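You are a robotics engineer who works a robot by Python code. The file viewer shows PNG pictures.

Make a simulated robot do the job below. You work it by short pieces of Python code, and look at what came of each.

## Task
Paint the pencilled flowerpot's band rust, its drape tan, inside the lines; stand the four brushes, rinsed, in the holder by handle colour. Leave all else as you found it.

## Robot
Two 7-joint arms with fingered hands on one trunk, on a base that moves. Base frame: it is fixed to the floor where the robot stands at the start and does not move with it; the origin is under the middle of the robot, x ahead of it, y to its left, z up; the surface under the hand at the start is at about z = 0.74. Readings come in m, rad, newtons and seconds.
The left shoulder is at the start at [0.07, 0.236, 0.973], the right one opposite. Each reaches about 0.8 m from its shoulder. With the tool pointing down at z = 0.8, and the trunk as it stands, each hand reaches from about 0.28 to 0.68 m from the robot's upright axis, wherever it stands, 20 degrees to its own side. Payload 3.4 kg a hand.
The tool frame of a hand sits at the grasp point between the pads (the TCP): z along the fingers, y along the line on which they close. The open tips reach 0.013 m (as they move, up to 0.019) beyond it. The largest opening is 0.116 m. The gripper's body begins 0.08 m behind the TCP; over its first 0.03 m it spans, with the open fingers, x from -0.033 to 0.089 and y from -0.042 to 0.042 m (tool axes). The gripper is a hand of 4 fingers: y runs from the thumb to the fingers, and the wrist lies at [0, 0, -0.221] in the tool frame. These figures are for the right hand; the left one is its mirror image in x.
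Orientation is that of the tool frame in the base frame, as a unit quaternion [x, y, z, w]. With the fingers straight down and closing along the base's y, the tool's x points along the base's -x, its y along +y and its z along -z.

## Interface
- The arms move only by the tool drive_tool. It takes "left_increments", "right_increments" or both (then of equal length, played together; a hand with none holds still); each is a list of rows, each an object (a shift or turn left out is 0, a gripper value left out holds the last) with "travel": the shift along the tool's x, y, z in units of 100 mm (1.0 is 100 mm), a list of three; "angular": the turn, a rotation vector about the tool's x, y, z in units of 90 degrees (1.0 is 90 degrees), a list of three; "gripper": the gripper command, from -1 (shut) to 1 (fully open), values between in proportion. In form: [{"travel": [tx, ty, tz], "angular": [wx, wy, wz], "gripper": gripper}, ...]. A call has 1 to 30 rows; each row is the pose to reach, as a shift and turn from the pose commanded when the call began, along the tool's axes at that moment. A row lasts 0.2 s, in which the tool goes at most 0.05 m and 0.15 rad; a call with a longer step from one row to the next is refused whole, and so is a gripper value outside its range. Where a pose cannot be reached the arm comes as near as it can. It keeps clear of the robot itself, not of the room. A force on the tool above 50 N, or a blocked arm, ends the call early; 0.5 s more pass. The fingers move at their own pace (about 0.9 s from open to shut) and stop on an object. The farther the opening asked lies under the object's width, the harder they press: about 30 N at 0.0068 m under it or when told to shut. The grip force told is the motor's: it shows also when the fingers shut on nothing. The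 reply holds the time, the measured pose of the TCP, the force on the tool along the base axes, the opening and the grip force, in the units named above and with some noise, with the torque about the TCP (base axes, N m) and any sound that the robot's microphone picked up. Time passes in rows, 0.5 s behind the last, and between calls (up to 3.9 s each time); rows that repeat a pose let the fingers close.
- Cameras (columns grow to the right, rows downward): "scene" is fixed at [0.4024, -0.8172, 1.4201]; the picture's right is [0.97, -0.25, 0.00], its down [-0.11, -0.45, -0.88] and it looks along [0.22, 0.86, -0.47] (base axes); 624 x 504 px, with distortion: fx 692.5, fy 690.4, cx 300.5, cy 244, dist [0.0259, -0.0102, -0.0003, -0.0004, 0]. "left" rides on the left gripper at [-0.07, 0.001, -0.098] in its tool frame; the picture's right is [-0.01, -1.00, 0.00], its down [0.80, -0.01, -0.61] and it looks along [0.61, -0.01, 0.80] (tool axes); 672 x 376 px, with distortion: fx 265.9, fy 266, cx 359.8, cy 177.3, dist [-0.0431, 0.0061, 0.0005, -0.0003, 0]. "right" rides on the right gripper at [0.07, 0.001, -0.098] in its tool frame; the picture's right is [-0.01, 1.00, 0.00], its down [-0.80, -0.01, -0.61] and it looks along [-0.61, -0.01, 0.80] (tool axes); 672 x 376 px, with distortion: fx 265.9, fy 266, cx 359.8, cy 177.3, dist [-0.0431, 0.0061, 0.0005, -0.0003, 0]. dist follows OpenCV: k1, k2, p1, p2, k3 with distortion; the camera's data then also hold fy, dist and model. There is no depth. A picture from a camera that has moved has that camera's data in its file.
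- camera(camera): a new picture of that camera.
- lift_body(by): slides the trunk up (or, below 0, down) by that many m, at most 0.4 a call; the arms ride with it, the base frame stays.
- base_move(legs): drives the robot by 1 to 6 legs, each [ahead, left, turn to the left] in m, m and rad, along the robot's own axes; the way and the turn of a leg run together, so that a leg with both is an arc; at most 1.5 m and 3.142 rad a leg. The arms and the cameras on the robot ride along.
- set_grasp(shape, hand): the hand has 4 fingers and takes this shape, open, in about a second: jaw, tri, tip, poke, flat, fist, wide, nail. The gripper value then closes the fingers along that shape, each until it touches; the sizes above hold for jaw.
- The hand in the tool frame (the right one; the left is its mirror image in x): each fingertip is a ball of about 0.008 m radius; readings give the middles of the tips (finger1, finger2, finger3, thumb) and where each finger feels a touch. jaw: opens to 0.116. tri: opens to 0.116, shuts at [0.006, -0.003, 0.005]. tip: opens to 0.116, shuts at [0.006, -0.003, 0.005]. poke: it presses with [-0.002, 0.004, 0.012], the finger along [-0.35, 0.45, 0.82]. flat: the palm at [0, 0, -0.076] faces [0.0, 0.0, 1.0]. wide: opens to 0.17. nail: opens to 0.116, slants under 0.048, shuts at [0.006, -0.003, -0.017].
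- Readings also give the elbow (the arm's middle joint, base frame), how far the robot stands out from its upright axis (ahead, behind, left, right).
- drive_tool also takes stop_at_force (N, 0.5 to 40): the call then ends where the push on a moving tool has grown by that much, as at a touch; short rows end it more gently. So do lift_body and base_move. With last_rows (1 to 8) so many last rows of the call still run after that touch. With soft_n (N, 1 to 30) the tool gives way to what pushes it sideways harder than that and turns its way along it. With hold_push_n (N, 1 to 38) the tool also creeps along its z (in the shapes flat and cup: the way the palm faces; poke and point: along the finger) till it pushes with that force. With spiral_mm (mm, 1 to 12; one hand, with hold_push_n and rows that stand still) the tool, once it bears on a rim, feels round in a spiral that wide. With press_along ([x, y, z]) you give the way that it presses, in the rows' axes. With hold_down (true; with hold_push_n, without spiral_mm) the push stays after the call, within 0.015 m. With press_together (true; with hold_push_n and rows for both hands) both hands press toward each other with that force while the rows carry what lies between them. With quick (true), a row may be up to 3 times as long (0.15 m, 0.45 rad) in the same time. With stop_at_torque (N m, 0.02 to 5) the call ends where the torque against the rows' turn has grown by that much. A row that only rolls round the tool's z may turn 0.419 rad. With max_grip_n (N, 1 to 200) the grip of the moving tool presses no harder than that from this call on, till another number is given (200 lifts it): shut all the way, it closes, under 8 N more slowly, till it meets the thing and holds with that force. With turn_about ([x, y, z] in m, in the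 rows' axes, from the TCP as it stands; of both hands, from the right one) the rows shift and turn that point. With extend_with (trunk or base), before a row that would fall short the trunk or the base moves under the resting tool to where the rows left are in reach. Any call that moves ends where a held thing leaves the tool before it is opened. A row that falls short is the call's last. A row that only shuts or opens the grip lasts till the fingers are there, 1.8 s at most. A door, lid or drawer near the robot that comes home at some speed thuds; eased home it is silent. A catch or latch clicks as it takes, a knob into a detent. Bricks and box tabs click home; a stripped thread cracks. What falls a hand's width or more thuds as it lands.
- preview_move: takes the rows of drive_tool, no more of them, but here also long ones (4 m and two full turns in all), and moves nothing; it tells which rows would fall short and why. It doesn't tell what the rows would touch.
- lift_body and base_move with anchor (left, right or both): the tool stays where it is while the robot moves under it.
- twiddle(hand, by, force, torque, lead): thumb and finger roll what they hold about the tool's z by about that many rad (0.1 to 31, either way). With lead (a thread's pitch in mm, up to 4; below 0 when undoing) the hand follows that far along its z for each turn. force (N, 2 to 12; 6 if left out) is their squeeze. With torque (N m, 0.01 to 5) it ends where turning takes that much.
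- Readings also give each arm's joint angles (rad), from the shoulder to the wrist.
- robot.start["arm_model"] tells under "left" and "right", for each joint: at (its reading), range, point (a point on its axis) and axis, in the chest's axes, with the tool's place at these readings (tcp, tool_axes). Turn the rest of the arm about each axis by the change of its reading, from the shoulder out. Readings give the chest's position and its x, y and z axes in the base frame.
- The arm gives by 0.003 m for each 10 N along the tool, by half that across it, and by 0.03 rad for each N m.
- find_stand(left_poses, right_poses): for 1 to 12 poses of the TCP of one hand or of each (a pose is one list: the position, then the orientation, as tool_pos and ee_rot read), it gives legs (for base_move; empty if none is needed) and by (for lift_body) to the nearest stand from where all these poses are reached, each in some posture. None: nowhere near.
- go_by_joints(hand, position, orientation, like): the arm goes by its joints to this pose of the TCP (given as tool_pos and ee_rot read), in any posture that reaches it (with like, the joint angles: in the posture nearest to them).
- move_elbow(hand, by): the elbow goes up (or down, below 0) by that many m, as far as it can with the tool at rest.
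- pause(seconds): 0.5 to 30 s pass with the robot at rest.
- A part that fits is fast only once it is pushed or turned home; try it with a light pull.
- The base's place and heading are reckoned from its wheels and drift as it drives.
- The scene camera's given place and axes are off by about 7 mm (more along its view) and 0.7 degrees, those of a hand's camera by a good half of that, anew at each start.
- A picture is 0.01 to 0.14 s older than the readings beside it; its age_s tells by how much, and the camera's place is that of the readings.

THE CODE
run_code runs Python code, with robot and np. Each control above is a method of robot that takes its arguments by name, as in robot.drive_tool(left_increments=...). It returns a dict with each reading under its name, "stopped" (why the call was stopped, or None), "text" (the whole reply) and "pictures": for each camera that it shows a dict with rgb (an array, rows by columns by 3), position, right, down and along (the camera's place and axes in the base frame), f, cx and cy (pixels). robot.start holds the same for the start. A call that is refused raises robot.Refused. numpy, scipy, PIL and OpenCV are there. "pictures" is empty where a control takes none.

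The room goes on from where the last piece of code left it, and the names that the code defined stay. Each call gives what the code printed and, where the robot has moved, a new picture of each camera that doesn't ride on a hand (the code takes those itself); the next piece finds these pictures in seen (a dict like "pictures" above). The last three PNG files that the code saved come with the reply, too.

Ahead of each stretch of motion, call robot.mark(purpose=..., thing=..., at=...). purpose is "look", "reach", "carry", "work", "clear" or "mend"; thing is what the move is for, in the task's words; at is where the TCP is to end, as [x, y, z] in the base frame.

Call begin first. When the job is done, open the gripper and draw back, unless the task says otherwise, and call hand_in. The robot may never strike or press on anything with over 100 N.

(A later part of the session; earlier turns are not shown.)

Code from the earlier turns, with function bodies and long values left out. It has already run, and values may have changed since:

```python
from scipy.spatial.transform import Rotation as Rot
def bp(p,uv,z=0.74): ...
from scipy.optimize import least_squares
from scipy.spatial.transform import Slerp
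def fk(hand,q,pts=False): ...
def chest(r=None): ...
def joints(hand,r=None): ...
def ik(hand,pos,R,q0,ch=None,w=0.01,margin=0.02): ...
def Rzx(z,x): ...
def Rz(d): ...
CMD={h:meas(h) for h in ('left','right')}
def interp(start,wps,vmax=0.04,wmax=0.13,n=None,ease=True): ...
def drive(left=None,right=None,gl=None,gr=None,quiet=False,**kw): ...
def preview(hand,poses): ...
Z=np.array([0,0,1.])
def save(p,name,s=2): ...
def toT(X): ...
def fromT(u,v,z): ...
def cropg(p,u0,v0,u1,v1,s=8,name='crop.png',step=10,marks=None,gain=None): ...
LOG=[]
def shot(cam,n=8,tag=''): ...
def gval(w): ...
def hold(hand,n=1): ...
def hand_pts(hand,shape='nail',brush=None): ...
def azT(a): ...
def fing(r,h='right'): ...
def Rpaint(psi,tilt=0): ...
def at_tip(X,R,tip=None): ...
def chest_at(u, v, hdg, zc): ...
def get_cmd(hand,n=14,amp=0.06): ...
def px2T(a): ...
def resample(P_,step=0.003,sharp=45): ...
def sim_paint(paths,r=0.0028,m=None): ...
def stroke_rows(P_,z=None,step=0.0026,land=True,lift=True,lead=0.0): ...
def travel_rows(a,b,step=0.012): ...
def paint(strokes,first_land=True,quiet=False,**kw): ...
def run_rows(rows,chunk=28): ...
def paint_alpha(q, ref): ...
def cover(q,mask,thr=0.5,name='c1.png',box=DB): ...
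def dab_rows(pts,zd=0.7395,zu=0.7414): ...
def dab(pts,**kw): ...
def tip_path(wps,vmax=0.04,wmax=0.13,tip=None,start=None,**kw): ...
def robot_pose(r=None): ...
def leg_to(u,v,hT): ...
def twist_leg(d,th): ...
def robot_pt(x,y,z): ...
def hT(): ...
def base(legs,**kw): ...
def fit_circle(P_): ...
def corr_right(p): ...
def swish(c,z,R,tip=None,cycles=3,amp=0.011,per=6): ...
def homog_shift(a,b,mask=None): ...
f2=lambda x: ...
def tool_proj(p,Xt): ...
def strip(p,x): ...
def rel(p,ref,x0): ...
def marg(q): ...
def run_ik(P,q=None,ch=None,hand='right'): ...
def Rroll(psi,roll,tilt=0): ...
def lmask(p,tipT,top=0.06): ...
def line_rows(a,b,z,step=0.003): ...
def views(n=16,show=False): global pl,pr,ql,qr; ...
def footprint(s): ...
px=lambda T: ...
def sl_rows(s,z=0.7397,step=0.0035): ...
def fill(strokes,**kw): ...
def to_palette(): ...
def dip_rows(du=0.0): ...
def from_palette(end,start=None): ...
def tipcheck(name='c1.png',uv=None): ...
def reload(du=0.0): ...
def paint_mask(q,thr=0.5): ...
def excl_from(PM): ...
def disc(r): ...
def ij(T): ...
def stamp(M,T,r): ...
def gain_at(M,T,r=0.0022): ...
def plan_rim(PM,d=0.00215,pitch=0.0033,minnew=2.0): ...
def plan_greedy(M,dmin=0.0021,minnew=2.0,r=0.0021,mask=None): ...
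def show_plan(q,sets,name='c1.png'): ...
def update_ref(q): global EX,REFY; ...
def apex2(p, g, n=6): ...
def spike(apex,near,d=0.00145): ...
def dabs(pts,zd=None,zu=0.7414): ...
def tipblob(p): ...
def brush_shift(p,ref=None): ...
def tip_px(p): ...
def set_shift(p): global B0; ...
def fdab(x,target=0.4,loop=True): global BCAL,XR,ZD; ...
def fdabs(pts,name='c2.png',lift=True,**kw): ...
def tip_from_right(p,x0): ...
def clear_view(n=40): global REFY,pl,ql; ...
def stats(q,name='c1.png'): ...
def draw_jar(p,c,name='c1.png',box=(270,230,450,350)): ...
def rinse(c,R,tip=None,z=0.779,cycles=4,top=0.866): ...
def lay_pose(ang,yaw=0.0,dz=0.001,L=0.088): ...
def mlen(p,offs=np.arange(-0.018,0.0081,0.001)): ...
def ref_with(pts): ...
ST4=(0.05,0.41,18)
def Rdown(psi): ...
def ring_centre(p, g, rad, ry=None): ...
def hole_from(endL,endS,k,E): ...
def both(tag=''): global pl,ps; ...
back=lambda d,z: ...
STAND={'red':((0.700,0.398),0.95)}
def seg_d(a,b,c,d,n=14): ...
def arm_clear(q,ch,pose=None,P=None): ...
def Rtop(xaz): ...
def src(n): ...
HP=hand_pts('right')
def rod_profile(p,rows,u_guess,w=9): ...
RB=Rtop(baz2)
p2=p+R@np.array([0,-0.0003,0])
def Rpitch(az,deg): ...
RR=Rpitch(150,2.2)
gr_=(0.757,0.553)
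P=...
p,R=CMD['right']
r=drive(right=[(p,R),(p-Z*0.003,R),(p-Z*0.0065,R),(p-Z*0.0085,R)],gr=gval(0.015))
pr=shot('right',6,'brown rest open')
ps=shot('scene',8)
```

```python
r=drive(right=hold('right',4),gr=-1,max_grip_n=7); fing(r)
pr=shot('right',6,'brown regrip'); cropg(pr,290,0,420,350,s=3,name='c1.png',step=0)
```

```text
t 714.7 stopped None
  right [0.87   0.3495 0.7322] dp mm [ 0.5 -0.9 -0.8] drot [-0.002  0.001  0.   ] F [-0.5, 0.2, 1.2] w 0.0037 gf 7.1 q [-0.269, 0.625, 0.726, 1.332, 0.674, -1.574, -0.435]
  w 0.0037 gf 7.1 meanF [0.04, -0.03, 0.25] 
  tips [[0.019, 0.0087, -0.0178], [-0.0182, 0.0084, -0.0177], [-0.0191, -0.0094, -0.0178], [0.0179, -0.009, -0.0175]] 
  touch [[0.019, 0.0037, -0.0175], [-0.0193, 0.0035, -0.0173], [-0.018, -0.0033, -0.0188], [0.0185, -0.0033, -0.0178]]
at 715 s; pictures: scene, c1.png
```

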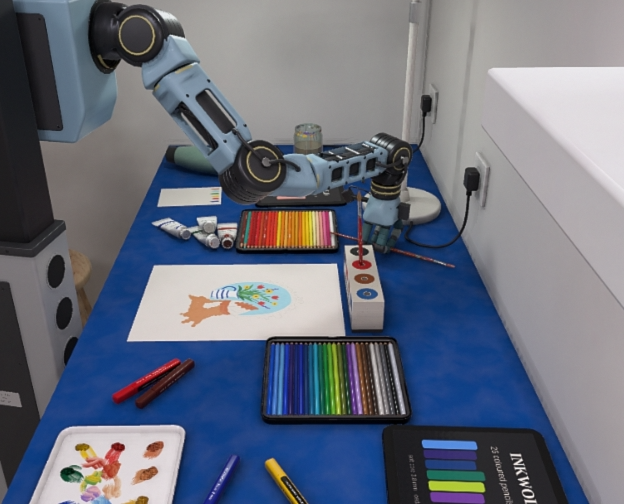

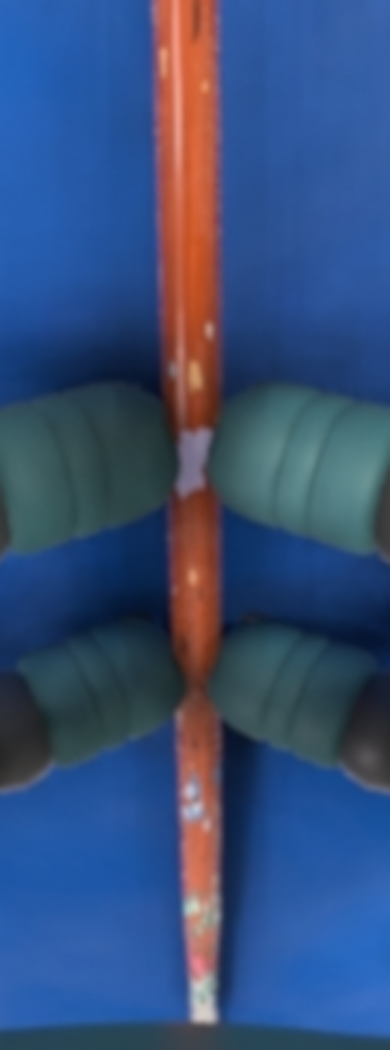

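```python
TIPB=np.array([-0.161,0,-0.018]); HB=hand_pts('right',brush=(-0.161,0.114,-0.018))
JC=(0.637,1.049); RJ=Rpaint(103,6)
HJ=at_tip(fromT(*JC,0.870),RJ,TIPB)
robot.mark(purpose='carry',thing='brown brush',at=HJ[0].round(3).tolist())
st=CMD['right']; Ro=Slerp([0,1],Rot.from_matrix([RR,RJ]))
P=interp(st,[(st[0]+Z*0.03,RR),(fromT(0.70,0.62,0.85),Ro(0.2).as_matrix()),(fromT(0.64,0.80,0.985),Ro(0.65).as_matrix()),(HJ[0]+Z*0.01-0.06*azT(95),Ro(0.95).as_matrix()),HJ])
q=joints('right'); ch=chest()
for i,(p,R) in enumerate(P):
    q,e1,e2=ik('right',p,R,q,ch)
    if i%2==0 or i==len(P)-1: print(i,np.round(toT(p),2),'tip',np.round(toT(p+R@TIPB),2),np.round(q,2),round(e1,3),arm_clear(q,ch,(p,R),HB)[0])
print(preview('right',P)[:200])
```

```text
0 [0.76 0.55 0.75] tip [0.9  0.47 0.76] [-0.29  0.63  0.76  1.4   0.69 -1.63 -0.41] 0.0 {'red': 0.046, 'pole': 0.152}
2 [0.72 0.59 0.81] tip [0.86 0.5  0.8 ] [-0.25  0.59  0.85  1.58  0.8  -1.82 -0.28] 0.0 {'red': 0.064, 'pole': 0.134}
4 [0.69 0.64 0.86] tip [0.81 0.54 0.82] [-0.14  0.54  0.9   1.69  0.92 -1.95 -0.09] 0.0 {'red': 0.087, 'pole': 0.116}
6 [0.67 0.7  0.91] tip [0.78 0.6  0.83] [ 0.04  0.49  0.89  1.71  1.01 -1.98  0.1 ] 0.0 {'red': 0.113, 'pole': 0.088}
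8 [0.65 0.76 0.96] tip [0.73 0.67 0.85] [ 0.19  0.41  0.87  1.74  1.06 -1.94  0.28] 0.0 {'red': 0.147, 'pole': 0.08}
10 [0.64 0.83 0.99] tip [0.7  0.75 0.86] [ 0.33  0.32  0.82  1.72  1.04 -1.82  0.4 ] 0.0 {'red': 0.187, 'pole': 0.092}
12 [0.64 0.91 1.01] tip [0.68 0.84 0.87] [ 0.48  0.25  0.73  1.57  0.99 -1.63  0.43] 0.0 {'red': 0.231, 'pole': 0.062}
14 [0.64 0.99 1.03] tip [0.66 0.93 0.88] [ 0.64  0.19  0.68  1.37  0.95 -1.42  0.4 ] 0.0 {'red': 0.269, 'pole': 0.055}
16 [0.63 1.06 1.03] tip [0.64 1.03 0.87] [ 0.81  0.16  0.66  1.04  0.96 -1.18  0.27] 0.0 {'red': 0.297, 'pole': 0.085}
17 [0.63 1.08 1.03] tip [0.64 1.05 0.87] [ 0.87  0.16  0.67  0.92  0.97 -1.11  0.21] 0.0 {'red': 0.303, 'pole': 0.097}
every row is in reach
right fingertips at the last pose, as now bent (base frame): [[0.885, 0.879, 1.048], [0.885, 0.875, 1.01], [0.867, 0.876, 1.01], [0.867, 0.88, 1.048]]
at 715 s; pictures: scene
```

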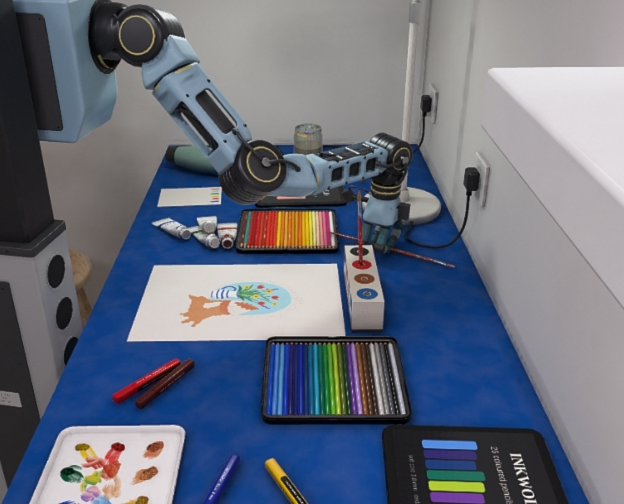

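```python
P=interp(st,[(st[0]+Z*0.025,RR),(fromT(0.70,0.62,0.825),Ro(0.22).as_matrix()),(fromT(0.63,0.80,0.96),Ro(0.7).as_matrix()),(HJ[0]+Z*0.005-0.07*azT(85),Ro(0.95).as_matrix()),HJ])
print(run_ik(P),min(toT(p+R@TIPB)[2] for p,R in P[2:]))
r=drive(right=P+[P[-1]],gr=-1); fing(r)
pr=shot('right',10,'jar hover brown'); save(pr,'r.png'); draw_jar(pr,JC,box=(270,250,450,360))
ps=shot('scene',8); cropg(ps,260,30,360,180,s=6,name='c2.png',step=0)
```

```text
(array([ 0.8724,  0.156 ,  0.6725,  0.9182,  0.9659, -1.114 ,  0.2094]), 0.09, np.float64(0.0), np.float64(0.22)) 0.7819836537669063
t 719.8 stopped None
  right [0.8762 0.8944 1.0263] dp mm [ 0.6 -1.  -1.9] drot [-0.     0.004 -0.   ] F [0.3, 0.3, 0.4] w 0.0037 gf 7.2 q [0.782, 0.286, 0.415, 0.932, 1.227, -1.005, 0.283]
  w 0.0037 gf 7.2 meanF None 
  tips [[0.019, 0.0087, -0.0178], [-0.0195, 0.0088, -0.0187], [-0.0191, -0.0094, -0.0178], [0.0179, -0.009, -0.0175]] 
  touch [[0.0192, 0.0029, -0.0183], [-0.0189, 0.0025, -0.0169], [-0.0192, -0.0031, -0.0176], [0.0194, -0.0027, -0.0176]]
at 720 s; pictures: scene, r.png, c1.png, c2.png
```

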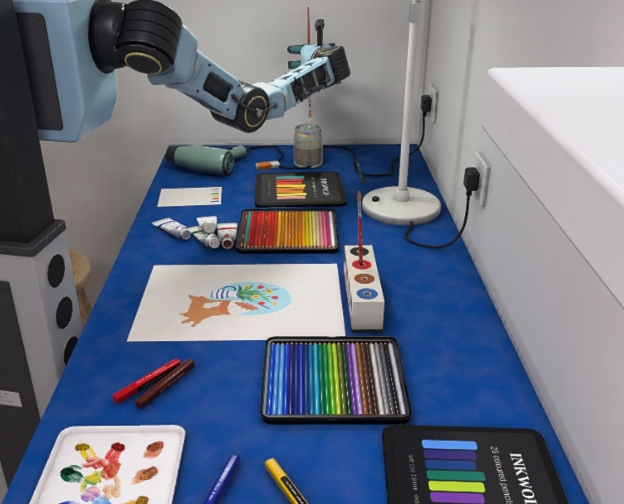

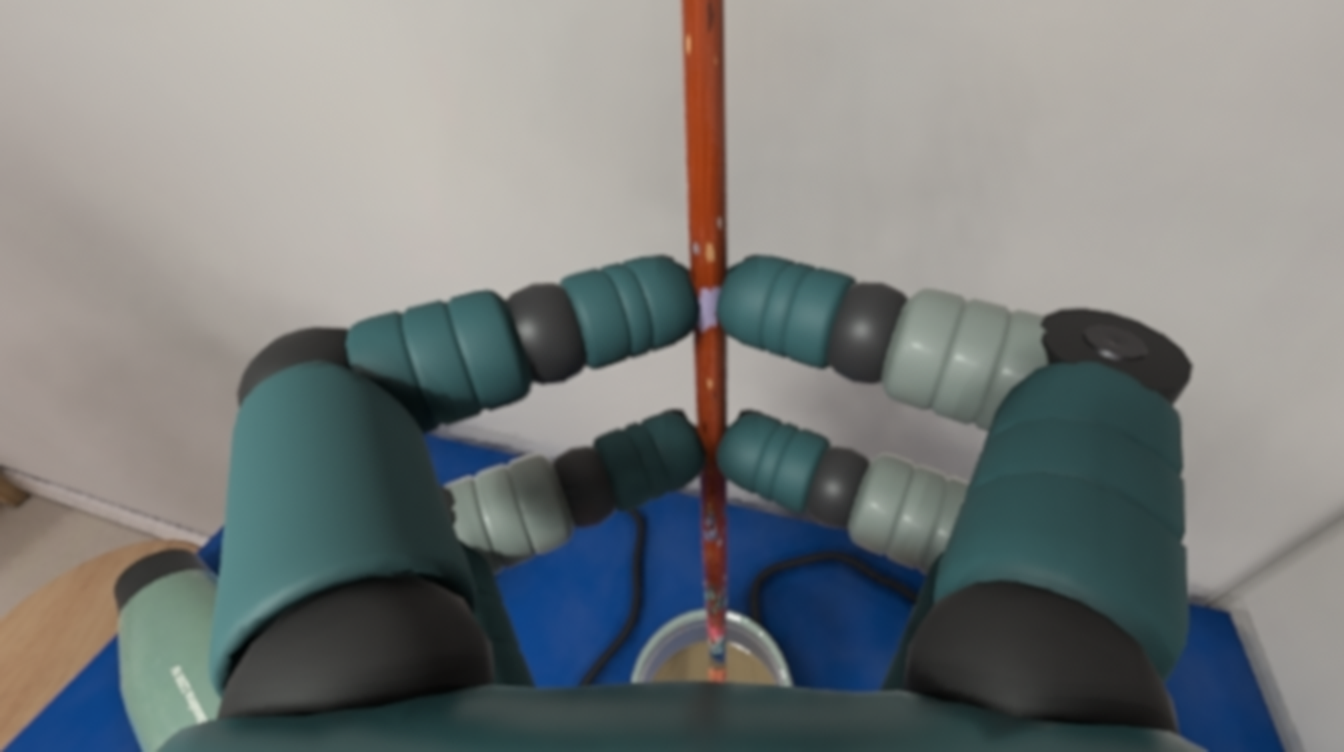

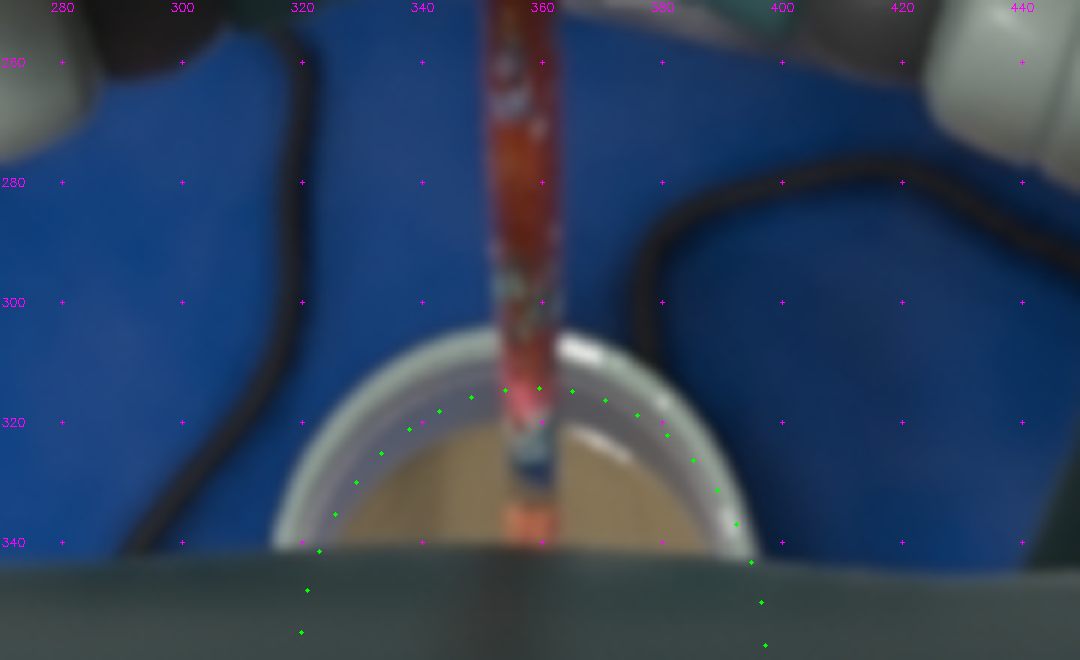

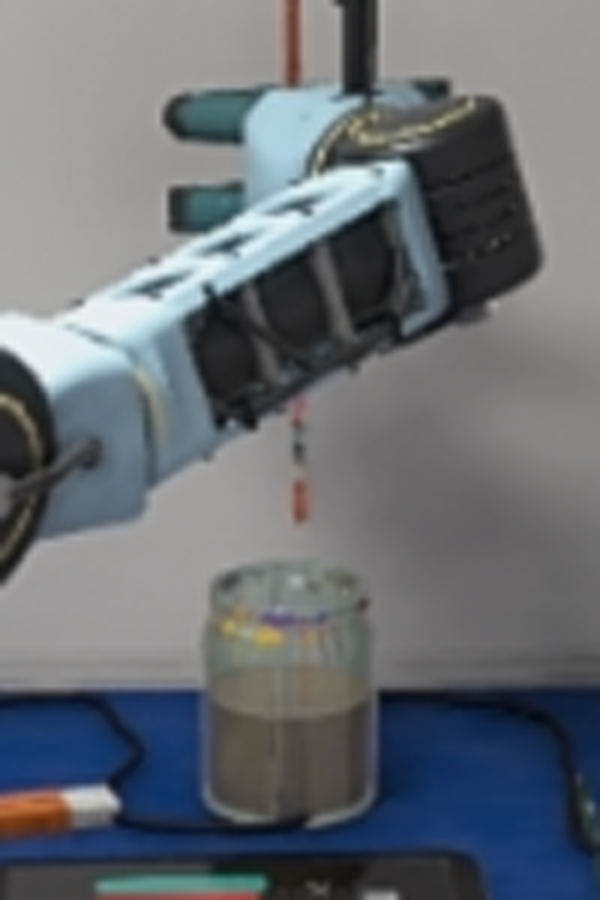

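```python
def fit_jar(p,pts,c0,r=0.032):
    X=toT(bp(corr_right(p),np.array(pts,float),0.845))[:,:2]
    s=least_squares(lambda c:np.linalg.norm(X-c,axis=1)-r,c0); return s.x,np.round(s.fun*1000,1)
cj,res=fit_jar(pr,[(316.5,340),(320,329),(330,316.5),(340,309.5),(352,306),(366,307.5),(380,316),(390,330),(394,340)],JC); print(cj,res)
JC=tuple(cj); c_=cj-0.003*np.array([np.cos(np.radians(103)),np.sin(np.radians(103))])
robot.mark(purpose='work',thing='brown brush, rinsed in the jar',at=at_tip(fromT(*c_,0.779),RJ,TIPB)[0].round(3).tolist())
P=rinse(c_,RJ,TIPB,cycles=6,top=0.868); print(len(P),run_ik(P))
r=drive(right=P,gr=-1); fing(r)
pr=shot('right',10,'after rinse brown'); cropg(pr,320,280,400,350,s=8,name='c1.png',step=0)
ps=shot('scene',16); cropg(ps,280,85,340,175,s=10,name='c2.png',step=0)
```

```text
[0.6324 1.0558] [ 1.1  1.  -0.1 -0.2 -0.2 -0.2 -0.1  0.5  1.6]
46 (array([ 0.7974,  0.2712,  0.4133,  0.9163,  1.2107, -0.9921,  0.275 ]), 0.22, np.float64(0.0), np.float64(0.19))
t 730.1 stopped None
  right [0.8745 0.9001 1.0249] dp mm [ 1.8 -0.1 -1.3] drot [-0.004  0.004 -0.   ] F [0.4, 0.0, -0.9] w 0.0029 gf 7.0 q [0.789, 0.281, 0.4, 0.922, 1.227, -0.988, 0.283]
  w 0.0029 gf 7.0 meanF None 
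  tips [[0.0189, 0.0087, -0.0192], [-0.019, 0.0066, -0.0191], [-0.0199, -0.0065, -0.0199], [0.0179, -0.009, -0.0175]] 
  touch [[0.0199, 0.0035, -0.0178], [-0.0169, 0.0028, -0.0138], [-0.0142, -0.0018, -0.0141], [0.019, -0.0036, -0.0179]]
at 730 s; pictures: scene, c1.png, c2.png
```

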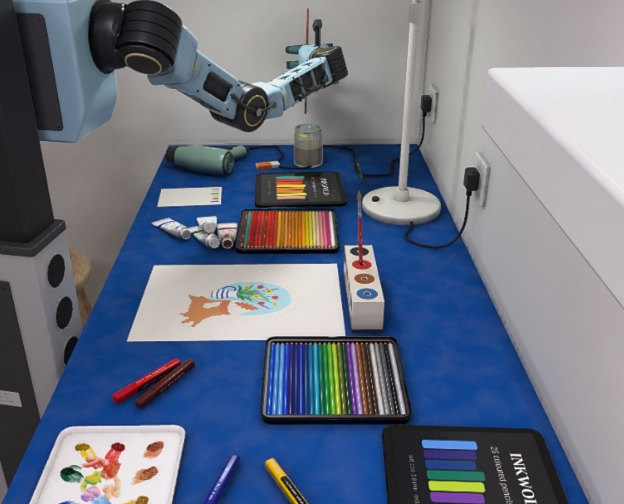

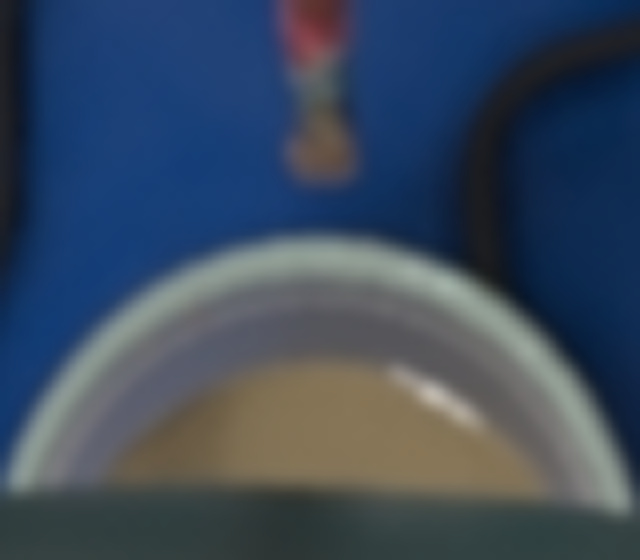

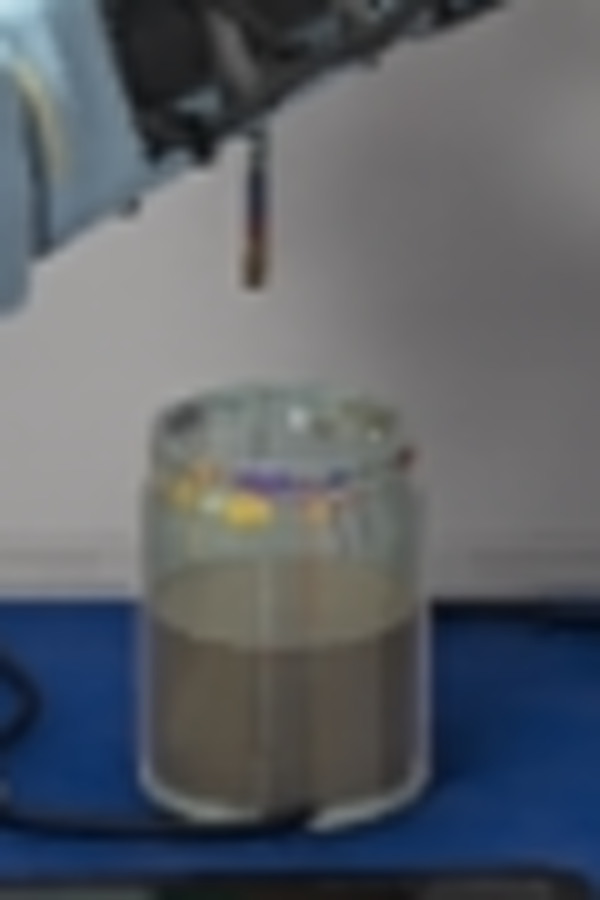

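```python
save(pr,'r.png'); cropg(pr,290,0,420,350,s=3,name='c1.png',step=20)
cropg(ps,280,0,350,130,s=8,name='c2.png',step=10)
ph=[p_ for p_ in LOG if p_['tag']=='jar hover brown'][-1]
for p_ in (ph,pr):
    print(np.round(rod_profile(p_,[4,30,60,90,110],lambda r_:353+r_*4.5/312,w=18),1).tolist())
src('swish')
```

```text
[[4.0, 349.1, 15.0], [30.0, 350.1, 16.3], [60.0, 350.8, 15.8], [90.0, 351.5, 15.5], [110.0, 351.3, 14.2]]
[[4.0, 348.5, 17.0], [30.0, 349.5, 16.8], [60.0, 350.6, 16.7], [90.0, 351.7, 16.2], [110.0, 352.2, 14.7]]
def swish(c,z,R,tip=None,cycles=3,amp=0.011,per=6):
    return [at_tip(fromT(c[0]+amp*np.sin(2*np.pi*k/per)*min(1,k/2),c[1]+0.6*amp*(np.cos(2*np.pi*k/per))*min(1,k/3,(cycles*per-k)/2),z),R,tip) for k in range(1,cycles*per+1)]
at 730 s; pictures: r.png, c1.png, c2.png
```

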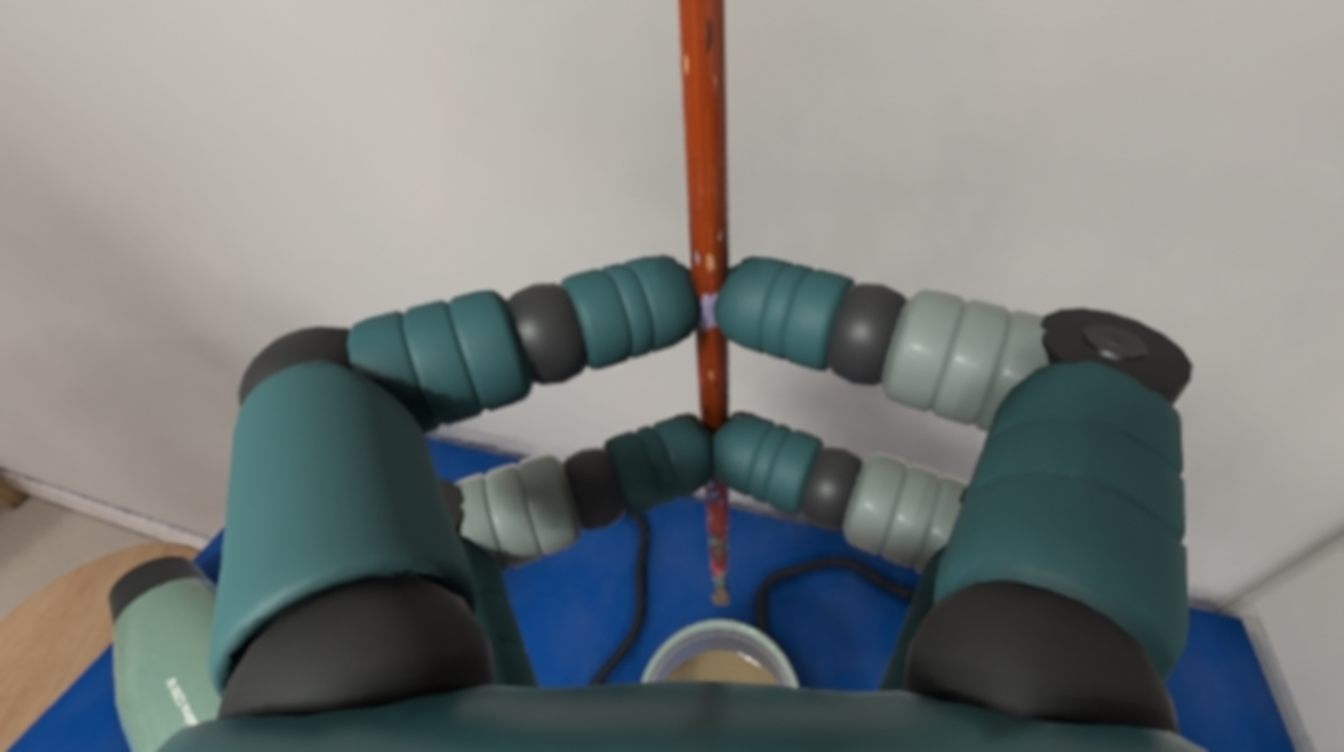

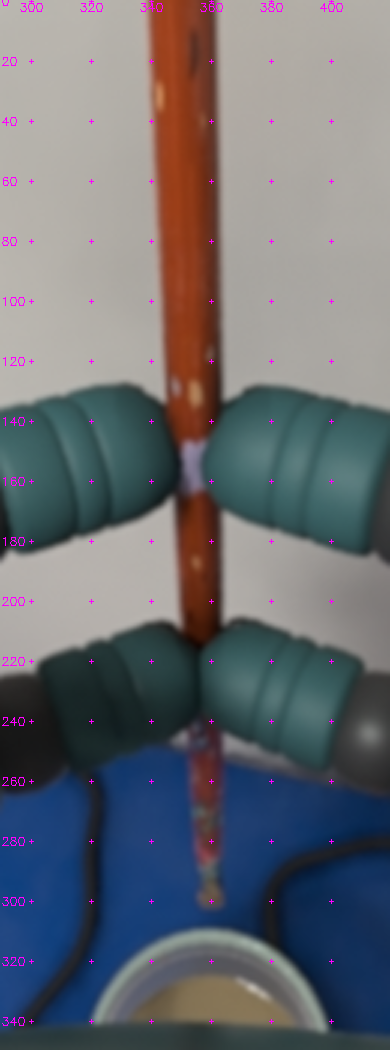

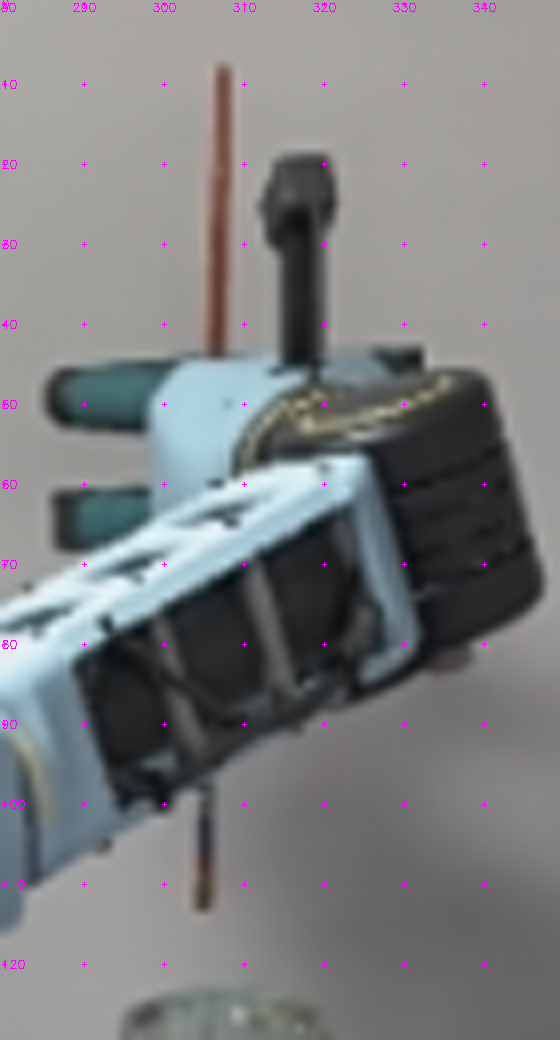

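```python
seen_t=set()
for p_ in LOG:
    r_=p_['read']; t=round(r_['time'])
    if t in seen_t or not r_.get('right_touch') or any(x is None for x in r_['right_touch']): continue
    seen_t.add(t); T_=np.array(r_['right_touch'])*1000; F_=np.array(r_['right_fingertips'])*1000
    up=[0,3]; lo=[1,2]
    print(t,p_['tag'][:14].ljust(14),'gf',r_['right_grasp_force'],'w',r_['right_gripper_width'],'| up h %.1f z %.1f touch y %.1f z %.1f | lo h %.1f z %.1f touch y %.1f z %.1f'%(np.abs(F_[up,1]).mean(),F_[up,2].mean(),np.abs(T_[up,1]).mean(),T_[up,2].mean(),np.abs(F_[lo,1]).mean(),F_[lo,2].mean(),np.abs(T_[lo,1]).mean(),T_[lo,2].mean()))
```

```text
0.0038 | up h 9.0 z -18.6 touch y 3.0 z -18.9 | lo h 8.2 z -19.3 touch y 3.6 z -18.6
108                gf 17.8 w 0.0034 | up h 8.9 z -18.4 touch y 3.2 z -18.5 | lo h 8.2 z -19.3 touch y 2.9 z -19.1
123                gf 18.3 w 0.0036 | up h 8.8 z -19.2 touch y 4.2 z -19.0 | lo h 8.2 z -19.3 touch y 4.2 z -19.2
128 over cup       gf 17.7 w 0.0036 | up h 8.8 z -19.2 touch y 2.5 z -18.9 | lo h 7.3 z -19.6 touch y 3.1 z -19.0
132 passing holder gf 18.3 w 0.0034 | up h 8.6 z -18.6 touch y 3.5 z -17.8 | lo h 8.2 z -19.5 touch y 3.2 z -19.1
136 over jar       gf 18.0 w 0.0028 | up h 8.6 z -18.6 touch y 3.8 z -18.2 | lo h 7.8 z -19.2 touch y 3.5 z -19.1
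139 in jar         gf 10.6 w 0.0029 | up h 8.3 z -17.5 touch y 3.3 z -17.1 | lo h 9.3 z -17.8 touch y 3.5 z -18.0
144 rinsed         gf 10.8 w 0.003 | up h 7.9 z -18.6 touch y 3.2 z -16.9 | lo h 9.3 z -17.8 touch y 3.4 z -17.5
145 rinsed out     gf 9.2 w 0.0033 | up h 7.7 z -18.0 touch y 3.4 z -15.7 | lo h 9.3 z -17.8 touch y 3.4 z -17.9
150 back at ST2    gf 9.0 w 0.0017 | up h 6.9 z -19.0 touch y 3.0 z -13.2 | lo h 8.8 z -18.4 touch y 3.0 z -18.6
159 regrip2 shut   gf 6.7 w 0.0033 | up h 9.7 z -17.6 touch y 3.7 z -17.9 | lo h 9.7 z -17.9 touch y 3.5 z -17.6
163 over rag       gf 6.7 w 0.0038 | up h 9.4 z -17.6 touch y 3.5 z -18.1 | lo h 8.9 z -18.6 touch y 3.4 z -18.6
165 on rag         gf 7.4 w 0.0036 | up h 9.4 z -17.6 touch y 3.3 z -17.8 | lo h 8.9 z -18.4 touch y 3.3 z -18.0
166 on rag         gf 7.0 w 0.0036 | up h 9.4 z -17.6 touch y 3.2 z -18.4 | lo h 8.9 z -18.4 touch y 4.0 z -18.3
170 after rag      gf 6.9 w 0.0036 | up h 9.4 z -17.6 touch y 3.3 z -18.1 | lo h 8.6 z -18.9 touch y 3.8 z -18.4
172 over tan       gf 6.9 w 0.0035 | up h 9.4 z -17.6 touch y 3.5 z -18.2 | lo h 8.9 z -18.1 touch y 3.5 z -18.1
175 tan loaded     gf 6.9 w 0.0035 | up h 9.4 z -17.6 touch y 3.8 z -17.7 | lo h 8.9 z -18.1 touch y 3.5 z -18.3
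178 over drape     gf 6.7 w 0.0034 | up h 9.4 z -17.6 touch y 2.4 z -17.9 | lo h 8.9 z -18.1 touch y 2.8 z -18.1
181 test1          gf 7.4 w 0.0033 | up h 9.4 z -17.6 touch y 3.2 z -18.1 | lo h 9.7 z -17.9 touch y 4.0 z -18.5
187 paint          gf 6.9 w 0.0033 | up h 9.4 z -17.6 touch y 2.8 z -18.5 | lo h 9.3 z -18.0 touch y 3.6 z -18.4
198 paint          gf 7.2 w 0.0033 | up h 9.4 z -17.6 touch y 3.0 z -17.6 | lo h 9.5 z -17.9 touch y 3.6 z -17.7
212 paint          gf 6.8 w 0.0033 | up h 9.4 z -17.6 touch y 2.9 z -18.0 | lo h 9.3 z -18.4 touch y 4.1 z -18.5
218 reloaded       gf 7.1 w 0.0032 | up h 9.4 z -17.6 touch y 3.8 z -17.6 | lo h 8.7 z -17.8 touch y 4.5 z -18.3
222 paint          gf 6.9 w 0.0029 | up h 9.4 z -17.6 touch y 3.4 z -18.0 | lo h 8.7 z -17.8 touch y 3.4 z -18.3
230 paint          gf 7.2 w 0.0034 | up h 9.4 z -17.6 touch y 4.1 z -17.6 | lo h 8.8 z -17.9 touch y 2.9 z -17.8
239 paint          gf 7.5 w 0.0034 | up h 9.4 z -17.6 touch y 3.3 z -17.9 | lo h 8.8 z -17.9 touch y 3.6 z -18.0
245 clear view     gf 7.2 w 0.0032 | up h 9.4 z -17.6 touch y 3.5 z -17.9 | lo h 8.8 z -17.9 touch y 3.1 z -17.9
248 paint          gf 6.7 w 0.0032 | up h 9.4 z -17.6 touch y 2.7 z -18.2 | lo h 8.8 z -17.9 touch y 3.4 z -17.6
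252 paint          gf 7.2 w 0.0032 | up h 9.4 z -17.6 touch y 3.6 z -18.2 | lo h 8.8 z -17.9 touch y 3.8 z -18.4
253 paint          gf 7.0 w 0.0032 | up h 9.4 z -17.6 touch y 3.7 z -18.6 | lo h 8.8 z -17.9 touch y 2.9 z -18.4
271 paint          gf 7.3 w 0.0029 | up h 9.4 z -17.6 touch y 3.5 z -18.5 | lo h 8.8 z -17.9 touch y 2.9 z -18.1
288 paint          gf 7.1 w 0.0029 | up h 9.4 z -17.6 touch y 3.5 z -18.2 | lo h 8.8 z -17.9 touch y 3.3 z -18.1
320 paint          gf 6.7 w 0.0028 | up h 9.4 z -17.6 touch y 3.6 z -18.0 | lo h 8.6 z -17.8 touch y 3.8 z -18.1
337 paint          gf 7.3 w 0.0027 | up h 9.4 z -17.6 touch y 3.8 z -17.9 | lo h 8.6 z -17.8 touch y 3.5 z -18.5
343 clear view     gf 6.9 w 0.0027 | up h 9.4 z -17.6 touch y 3.1 z -17.2 | lo h 8.6 z -17.8 touch y 3.3 z -18.5
347 hover          gf 6.6 w 0.0027 | up h 9.4 z -17.6 touch y 3.4 z -17.8 | lo h 8.6 z -17.8 touch y 3.5 z -18.4
359 paint          gf 7.3 w 0.0031 | up h 9.4 z -18.1 touch y 3.0 z -17.8 | lo h 8.6 z -17.8 touch y 3.8 z -18.0
398 paint          gf 7.5 w 0.0035 | up h 9.4 z -17.7 touch y 3.5 z -18.0 | lo h 9.1 z -18.1 touch y 3.2 z -18.1
443 paint          gf 7.3 w 0.0032 | up h 8.9 z -17.9 touch y 3.6 z -17.6 | lo h 9.3 z -18.2 touch y 3.1 z -17.5
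460 paint          gf 6.9 w 0.0025 | up h 8.9 z -17.9 touch y 3.5 z -18.3 | lo h 9.3 z -18.2 touch y 3.6 z -18.3
477 paint          gf 7.3 w 0.0028 | up h 8.9 z -17.9 touch y 4.0 z -18.2 | lo h 9.2 z -18.2 touch y 3.2 z -17.6
498 clear view     gf 7.4 w 0.0031 | up h 8.9 z -17.9 touch y 3.5 z -18.0 | lo h 9.2 z -18.2 touch y 3.5 z -18.3
502 hover          gf 6.8 w 0.0031 | up h 8.9 z -17.9 touch y 3.5 z -18.0 | lo h 9.2 z -18.2 touch y 3.4 z -18.1
523 paint          gf 6.6 w 0.003 | up h 8.6 z -18.4 touch y 3.7 z -18.1 | lo h 9.6 z -18.4 touch y 3.5 z -17.9
565 paint          gf 7.1 w 0.0026 | up h 8.8 z -18.1 touch y 3.8 z -17.9 | lo h 8.9 z -18.6 touch y 3.4 z -18.8
580 drape done     gf 7.3 w 0.0028 | up h 8.6 z -17.5 touch y 3.6 z -18.1 | lo h 9.2 z -18.4 touch y 2.9 z -17.3
588 at ST3         gf 7.2 w 0.0025 | up h 8.8 z -18.1 touch y 2.8 z -18.4 | lo h 9.4 z -18.0 touch y 3.6 z -17.9
590 over jar 2     gf 7.5 w 0.0027 | up h 8.8 z -18.1 touch y 3.9 z -17.8 | lo h 8.7 z -17.6 touch y 4.0 z -18.2
597 rinsed 2       gf 7.0 w 0.0027 | up h 8.8 z -18.1 touch y 3.4 z -18.2 | lo h 8.7 z -17.6 touch y 3.1 z -18.0
602 ST2 again      gf 7.2 w 0.003 | up h 8.2 z -18.3 touch y 3.7 z -19.1 | lo h 8.8 z -19.0 touch y 3.5 z -18.6
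608 rag2           gf 6.7 w 0.003 | up h 8.0 z -19.2 touch y 3.5 z -19.0 | lo h 8.8 z -19.0 touch y 3.0 z -18.7
614 lay3           gf 6.8 w 0.0026 | up h 8.2 z -18.2 touch y 3.1 z -18.4 | lo h 8.8 z -19.0 touch y 3.5 z -19.2
616 lay3 down      gf 7.1 w 0.0026 | up h 8.2 z -18.2 touch y 3.3 z -18.2 | lo h 8.8 z -19.0 touch y 3.8 z -18.6
619 regrip3 shut   gf 6.5 w 0.0042 | up h 8.8 z -18.2 touch y 3.2 z -18.4 | lo h 9.4 z -17.6 touch y 3.8 z -18.0
622 over rust 2    gf 7.4 w 0.0043 | up h 8.8 z -18.2 touch y 3.0 z -18.1 | lo h 9.4 z -17.6 touch y 3.3 z -17.8
627 over band 2    gf 7.6 w 0.0043 | up h 8.8 z -18.2 touch y 2.9 z -18.0 | lo h 9.4 z -17.6 touch y 3.3 z -18.0
633 band feel      gf 6.7 w 0.0043 | up h 8.8 z -18.2 touch y 3.0 z -17.8 | lo h 8.6 z -18.6 touch y 4.0 z -18.2
652 band mended    gf 7.4 w 0.0038 | up h 8.8 z -18.2 touch y 3.5 z -18.4 | lo h 9.6 z -18.2 touch y 3.2 z -18.6
660 over jar 3     gf 7.2 w 0.0037 | up h 8.8 z -18.2 touch y 3.5 z -18.1 | lo h 9.6 z -18.4 touch y 3.9 z -18.1
670 rinsed 3       gf 7.0 w 0.0039 | up h 9.1 z -18.5 touch y 3.8 z -17.9 | lo h 9.4 z -17.9 touch y 4.2 z -17.9
678 holder view    gf 7.3 w 0.0036 | up h 9.1 z -18.5 touch y 3.0 z -17.9 | lo h 8.8 z -17.9 touch y 3.3 z -18.0
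680 red hover      gf 6.8 w 0.0036 | up h 9.1 z -18.5 touch y 3.1 z -18.1 | lo h 8.8 z -17.9 touch y 3.2 z -18.7
682 red in         gf 6.7 w 0.0036 | up h 9.1 z -18.5 touch y 2.9 z -18.1 | lo h 8.8 z -17.9 touch y 3.8 z -18.0
684 red deep       gf 7.4 w 0.0036 | up h 9.1 z -18.5 touch y 3.0 z -18.4 | lo h 8.8 z -17.9 touch y 3.0 z -17.6
701 brown pressed  gf 0.1 w 0.0182 | up h 16.5 z -17.4 touch y 15.0 z -8.5 | lo h 17.1 z -18.0 touch y 13.6 z -8.8
703 brown shut     gf 5.2 w 0.0039 | up h 7.8 z -19.6 touch y 3.0 z -13.9 | lo h 7.9 z -20.0 touch y 2.4 z -14.2
710 brown lift2    gf 4.4 w 0.0002 | up h 6.4 z -18.9 touch y 2.8 z -11.5 | lo h 6.8 z -18.9 touch y 3.0 z -12.2
711 brown rest     gf 5.6 w 0.0002 | up h 6.5 z -18.5 touch y 2.9 z -11.2 | lo h 6.8 z -18.9 touch y 2.2 z -11.7
715 brown regrip   gf 7.1 w 0.0037 | up h 8.8 z -17.6 touch y 3.5 z -17.6 | lo h 8.9 z -17.8 touch y 3.4 z -18.1
720 jar hover brow gf 7.2 w 0.0037 | up h 8.8 z -17.6 touch y 2.8 z -18.0 | lo h 9.1 z -18.2 touch y 2.8 z -17.2
730 after rinse br gf 7.0 w 0.0029 | up h 8.8 z -18.4 touch y 3.5 z -17.9 | lo h 6.5 z -19.5 touch y 2.3 z -13.9
at 730 s; pictures: none, as the robot has not moved
```

```python
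tilt=10.8; t_r=np.radians(tilt); a_b=np.array([np.cos(t_r),0,-np.sin(t_r)]); piv=np.array([0.019,0,-0.0182])
HEND=piv+0.095*a_b; TIPB=piv-0.18*a_b
def Rins(psi,t): return Rpaint(psi,-t)@Rz(180)
HB=np.vstack([hand_pts('right'),[np.r_[piv+s*a_b,0.004] for s in np.linspace(-0.18,0.095,12)]])
CP=(robot_pt(0.50,-0.25,0.975),Rins(hT()+5,tilt)); print(toT(CP[0]))
st=CMD['right']; mid=(st[0]*0.5+CP[0]*0.5+Z*0.02,Rpaint(94,-12)@Rz(-90))
P=interp(st,[mid,CP],wmax=0.14); q=joints('right'); ch=chest()
for i,(p,R) in enumerate(P):
    q,e1,e2=ik('right',p,R,q,ch)
    if i%4==0 or i==len(P)-1: print(i,np.round(toT(p),2),'tip',np.round(toT(p+R@TIPB),2),np.round(q,2),round(e1,3),arm_clear(q,ch,(p,R),HB))
print(preview('right',P)[:200]); qc=q.copy()
# the swing of the base
p0,h0=robot_pose(); pc_,Rc_=fk('right',qc); u0,v0,_=toT(p0); STAND['red']=((0.698,0.389),0.95)
for s in np.linspace(0,1,7):
    ch=chest_at(u0+(0.05-u0)*s,v0+(0.41-v0)*s,hT()+(18-hT())*s-14.2,1.19); po=(ch[0]+ch[1]@pc_,ch[1]@Rc_); print(round(s,2),np.round(toT(po[0]),3),arm_clear(qc,ch,po,HB))
q=qc
for z in (0.815,0.752):
    p,R=at_tip(fromT(0.698,0.339,z),Rins(25,tilt),HEND); q,e1,e2=ik('right',p,R,q,ch); J=fk('right',q,True)[2]@ch[1].T+ch[0]
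    print('ins',np.round(toT(p),3),np.round(q,2),round(e1,4),arm_clear(q,ch,(p,R),HB),'low',(p[2]+HP[:,:3]@R[2]-HP[:,3]).min().round(3))
```

```text
[0.4593 0.882  0.975 ]
0 [0.62 1.08 1.03] tip [0.63 1.08 0.87] [ 0.75  0.26  0.39  0.99  1.22 -0.97  0.25] 0.0 ({'red': 0.274, 'pole': 0.106}, array([0.47, 0.64, 1.02]))
4 [0.59 1.05 1.02] tip [0.68 1.07 0.89] [ 0.47  0.18  0.37  1.38  1.21 -0.82 -0.14] 0.0 ({'red': 0.262, 'pole': 0.139}, array([0.44, 0.59, 0.96]))
8 [0.57 1.01 1.02] tip [0.71 1.04 0.96] [ 0.27  0.11  0.36  1.58  1.35 -0.69 -0.75] 0.0 ({'red': 0.262, 'pole': 0.172}, array([0.41, 0.55, 0.94]))
12 [0.54 0.98 1.02] tip [0.69 1.   1.03] [ 0.13  0.02  0.39  1.71  1.53 -0.67 -1.47] 0.0 ({'red': 0.276, 'pole': 0.2}, array([0.38, 0.52, 0.92]))
16 [0.51 0.95 1.  ] tip [0.64 0.95 1.09] [-0.06 -0.03  0.33  1.91  1.43 -0.56 -1.91] 0.0 ({'red': 0.281, 'pole': 0.229}, array([0.35, 0.47, 0.91]))
20 [0.48 0.91 0.99] tip [0.55 0.9  1.13] [-0.25 -0.09  0.25  2.04  1.46 -0.42 -2.52] 0.0 ({'red': 0.291, 'pole': 0.273}, array([0.32, 0.43, 0.92]))
24 [0.46 0.88 0.98] tip [0.46 0.87 1.13] [-0.43  0.15  0.04  2.15  1.57 -0.03 -2.98] 0.004 ({'red': 0.258, 'pole': 0.294}, array([0.37, 0.37, 0.93]))
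right hand would fall short: row 24, 25 (row 24: joint 7 at its end (1 is at the shoulder); short by 0.008 m and 0.087 rad; another posture of the arm reaches the last pose; with extend_with the robot
0.0 [0.459 0.885 0.981] ({'red': 0.259, 'pole': 0.295}, array([0.37, 0.37, 0.93]))
0.17 [0.519 0.811 0.981] ({'red': 0.247, 'pole': 0.241}, array([0.34, 0.32, 0.93]))
0.33 [0.567 0.726 0.981] ({'red': 0.21, 'pole': 0.23}, array([0.31, 0.27, 0.93]))
0.5 [0.6   0.633 0.981] ({'red': 0.177, 'pole': 0.257}, array([0.27, 0.23, 0.93]))
0.67 [0.618 0.534 0.981] ({'red': 0.088, 'pole': 0.31}, array([0.22, 0.19, 0.93]))
0.83 [0.62  0.431 0.981] ({'red': 0.068, 'pole': 0.391}, array([0.17, 0.16, 0.93]))
1.0 [0.606 0.328 0.981] ({'red': 0.111, 'pole': 0.474}, array([0.12, 0.14, 0.93]))
ins [0.711 0.345 0.932] [-0.05  0.13  0.05  1.71  1.57 -0.14 -2.98] 0.0081 ({'red': 0.02, 'pole': 0.411}, array([0.21, 0.17, 0.92])) low 0.824
ins [0.711 0.345 0.869] [-0.05  0.15  0.01  1.61  1.57 -0.1  -2.98] 0.0161 ({'red': 0.02, 'pole': 0.411}, array([0.22, 0.17, 0.92])) low 0.761
at 730 s; pictures: scene
```

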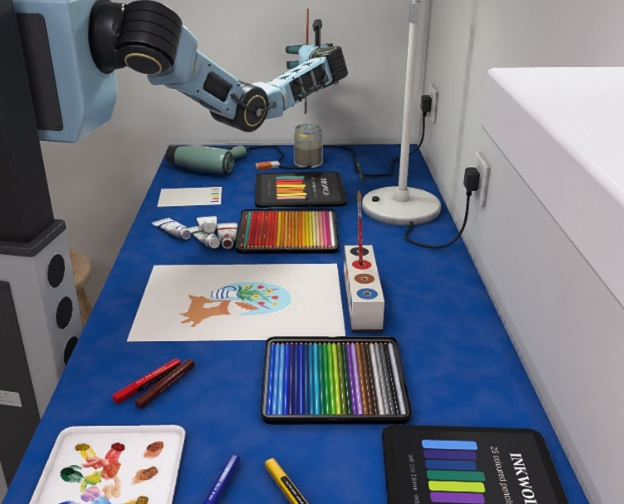

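```python
ch=chest(); ch4=chest_at(0.05,0.41,3.8,1.19); res_=[]
for (x,y,z,yaw,pit,mz,mp,myaw) in [(0.52,-0.22,1.0,-8,5,1.05,4,85),(0.53,-0.18,1.0,-8,8,1.05,4,85),(0.53,-0.18,1.02,-10,8,1.06,6,80),(0.54,-0.16,1.0,-5,10.8,1.06,6,80),(0.54,-0.16,1.0,-12,10.8,1.06,0,80)]:
    CP=(robot_pt(x,y,z),Rins(hT()+yaw,pit)); m=st[0]*0.45+CP[0]*0.55; m[2]=mz
    P=interp(st,[(m,Rpaint(myaw,mp)@Rz(-90)),CP],wmax=0.14)
    q,mg,e,dq=run_ik(P); pc_,Rc_=fk('right',q); po=(ch4[0]+ch4[1]@pc_,ch4[1]@Rc_)
    P2=interp(po,[at_tip(fromT(0.698,0.339,0.815),Rins(22,tilt),HEND),at_tip(fromT(0.698,0.339,0.752),Rins(22,tilt),HEND)])
    print((x,y,z,yaw,pit),len(P),np.round(q,2),mg,e,dq,'| at ST4',np.round(toT(po[0]),2),run_ik(P2,q,ch4),preview('right',P)[:24])
```

```text
(0.52, -0.22, 1.0, -8, 5) 24 [-0.33 -0.04 -0.15  2.18 -0.97 -0.31 -0.73] 0.31 0.0 0.16 | at ST4 [0.61 0.36 1.  ] (array([ 0.0475, -0.1095,  0.2753,  1.3399, -0.8006,  0.508 , -0.8966]), 0.29, np.float64(0.0), np.float64(0.2)) every row is in reach
ri
(0.53, -0.18, 1.0, -8, 8) 24 [-0.32 -0.25 -0.17  2.08 -1.41 -0.18 -0.49] 0.15 0.0 0.23 | at ST4 [0.61 0.4  1.  ] (array([ 0.0819, -0.2061,  0.4004,  1.3399, -1.0217,  0.5815, -0.7867]), 0.2, np.float64(0.0), np.float64(0.18)) right hand would fall sh
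(0.53, -0.18, 1.02, -10, 8) 24 [-0.15  0.2  -0.42  2.12 -1.26 -0.67 -0.36] 0.36 0.0 0.15 | at ST4 [0.61 0.4  1.02] (array([ 0.1804,  0.5863, -0.6499,  1.3397, -1.9621, -0.6516,  1.0464]), 0.43, np.float64(0.0), np.float64(0.37)) every row is in reach
ri
(0.54, -0.16, 1.0, -5, 10.8) 24 [-0.18  0.1  -0.36  2.01 -1.5  -0.46 -0.15] 0.43 0.0 0.18 | at ST4 [0.61 0.43 1.  ] (array([ 0.165 ,  0.5687, -0.616 ,  1.3397, -1.9997, -0.6335,  1.0596]), 0.53, np.float64(0.0), np.float64(0.27)) every row is in reach
ri
(0.54, -0.16, 1.0, -12, 10.8) 24 [-0.22 -0.13 -0.31  1.96 -1.74 -0.44 -0.12] 0.11 0.0 0.3 | at ST4 [0.61 0.43 1.  ] (array([ 0.146 ,  0.5448, -0.5724,  1.3397, -2.0514, -0.61  ,  1.0793]), 0.32, np.float64(0.0), np.float64(0.31)) right hand would fall sh
at 730 s; pictures: scene
```

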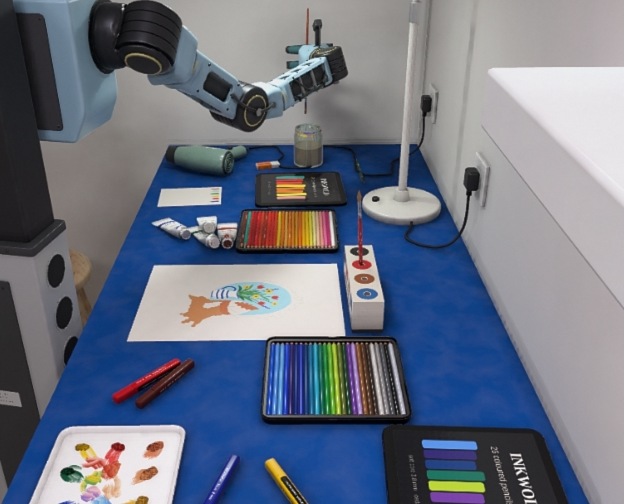

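```python
CP=(robot_pt(0.53,-0.215,1.02),Rins(hT()-8,6)); m=st[0]*0.45+CP[0]*0.55; m[2]=1.06
P=interp(st,[(m,Rpaint(82,5)@Rz(-90)),CP],wmax=0.14); pv=preview('right',P); print(run_ik(P),pv[:60])
assert pv.startswith('every')
robot.mark(purpose='carry',thing='brown brush',at=at_tip(fromT(0.698,0.339,0.752),Rins(22,tilt),HEND)[0].round(3).tolist())
r=drive(right=P,gr=-1); fing(r)
tc=r.get('right_touch')
if not r['stopped'] and tc and tc[0] and tc[3]:
    r=base([twist_leg(*leg_to(*ST4))]); fing(r)
    CMD['right']=get_cmd('right')[:2]
pl=shot('left',12,'holder brown'); ps=shot('scene',12,'holder brown'); pr=shot('right',6,'holder brown'); save(pl,'l.png'); save(pr,'r.png')
```

```text
(array([-0.2291,  0.1732, -0.2558,  2.1905, -1.0245, -0.5141, -0.5434]), 0.32, np.float64(0.0), np.float64(0.15)) every row is in reach
right fingertips at the last pose, as 
t 736.1 stopped None
  right [0.6459 0.7855 1.019 ] dp mm [ 1.6  0.4 -1. ] drot [-0.002  0.003  0.006] F [0.0, 0.9, -0.2] w 0.0031 gf 7.4 q [-0.232, 0.199, -0.251, 2.197, -1.009, -0.52, -0.531]
  w 0.0031 gf 7.4 meanF None 
  tips [[0.0196, 0.0095, -0.019], [-0.0189, 0.0067, -0.0203], [-0.0198, -0.0057, -0.0208], [0.0179, -0.009, -0.0175]] 
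  touch [[0.0185, 0.0043, -0.0169], None, None, [0.0195, -0.0026, -0.0173]]
t 739.0 stopped None
  left [0.6238 0.5072 0.9949] dp mm [ 3.  -4.4 -0. ] drot [-0.001  0.001  0.005] F [-0.7, -0.3, -0.1] w 0.1157 gf 0.1 q [0.052, 0.637, -0.265, 1.909, 2.028, -0.75, 0.25]
  right [0.6972 0.2096 1.0195] dp mm [ 5.1 -5.8 -0.5] drot [0.003 0.003 0.011] F [0.2, -0.2, -0.2] w 0.0031 gf 6.9 q [-0.232, 0.199, -0.251, 2.197, -1.007, -0.52, -0.531]
robot T [0.0472 0.4126 0.    ] heading 18.66907080202042 [0.1482, 0.3852, 1.1893]
  w 0.0031 gf 6.9 meanF None 
  tips [[0.0196, 0.0095, -0.019], [-0.0189, 0.0067, -0.0203], [-0.0198, -0.0057, -0.0208], [0.0192, -0.0088, -0.0188]] 
  touch [[0.019, 0.0028, -0.0167], None, None, [0.0193, -0.0029, -0.0175]]
at 739 s; pictures: scene, l.png, r.png
```

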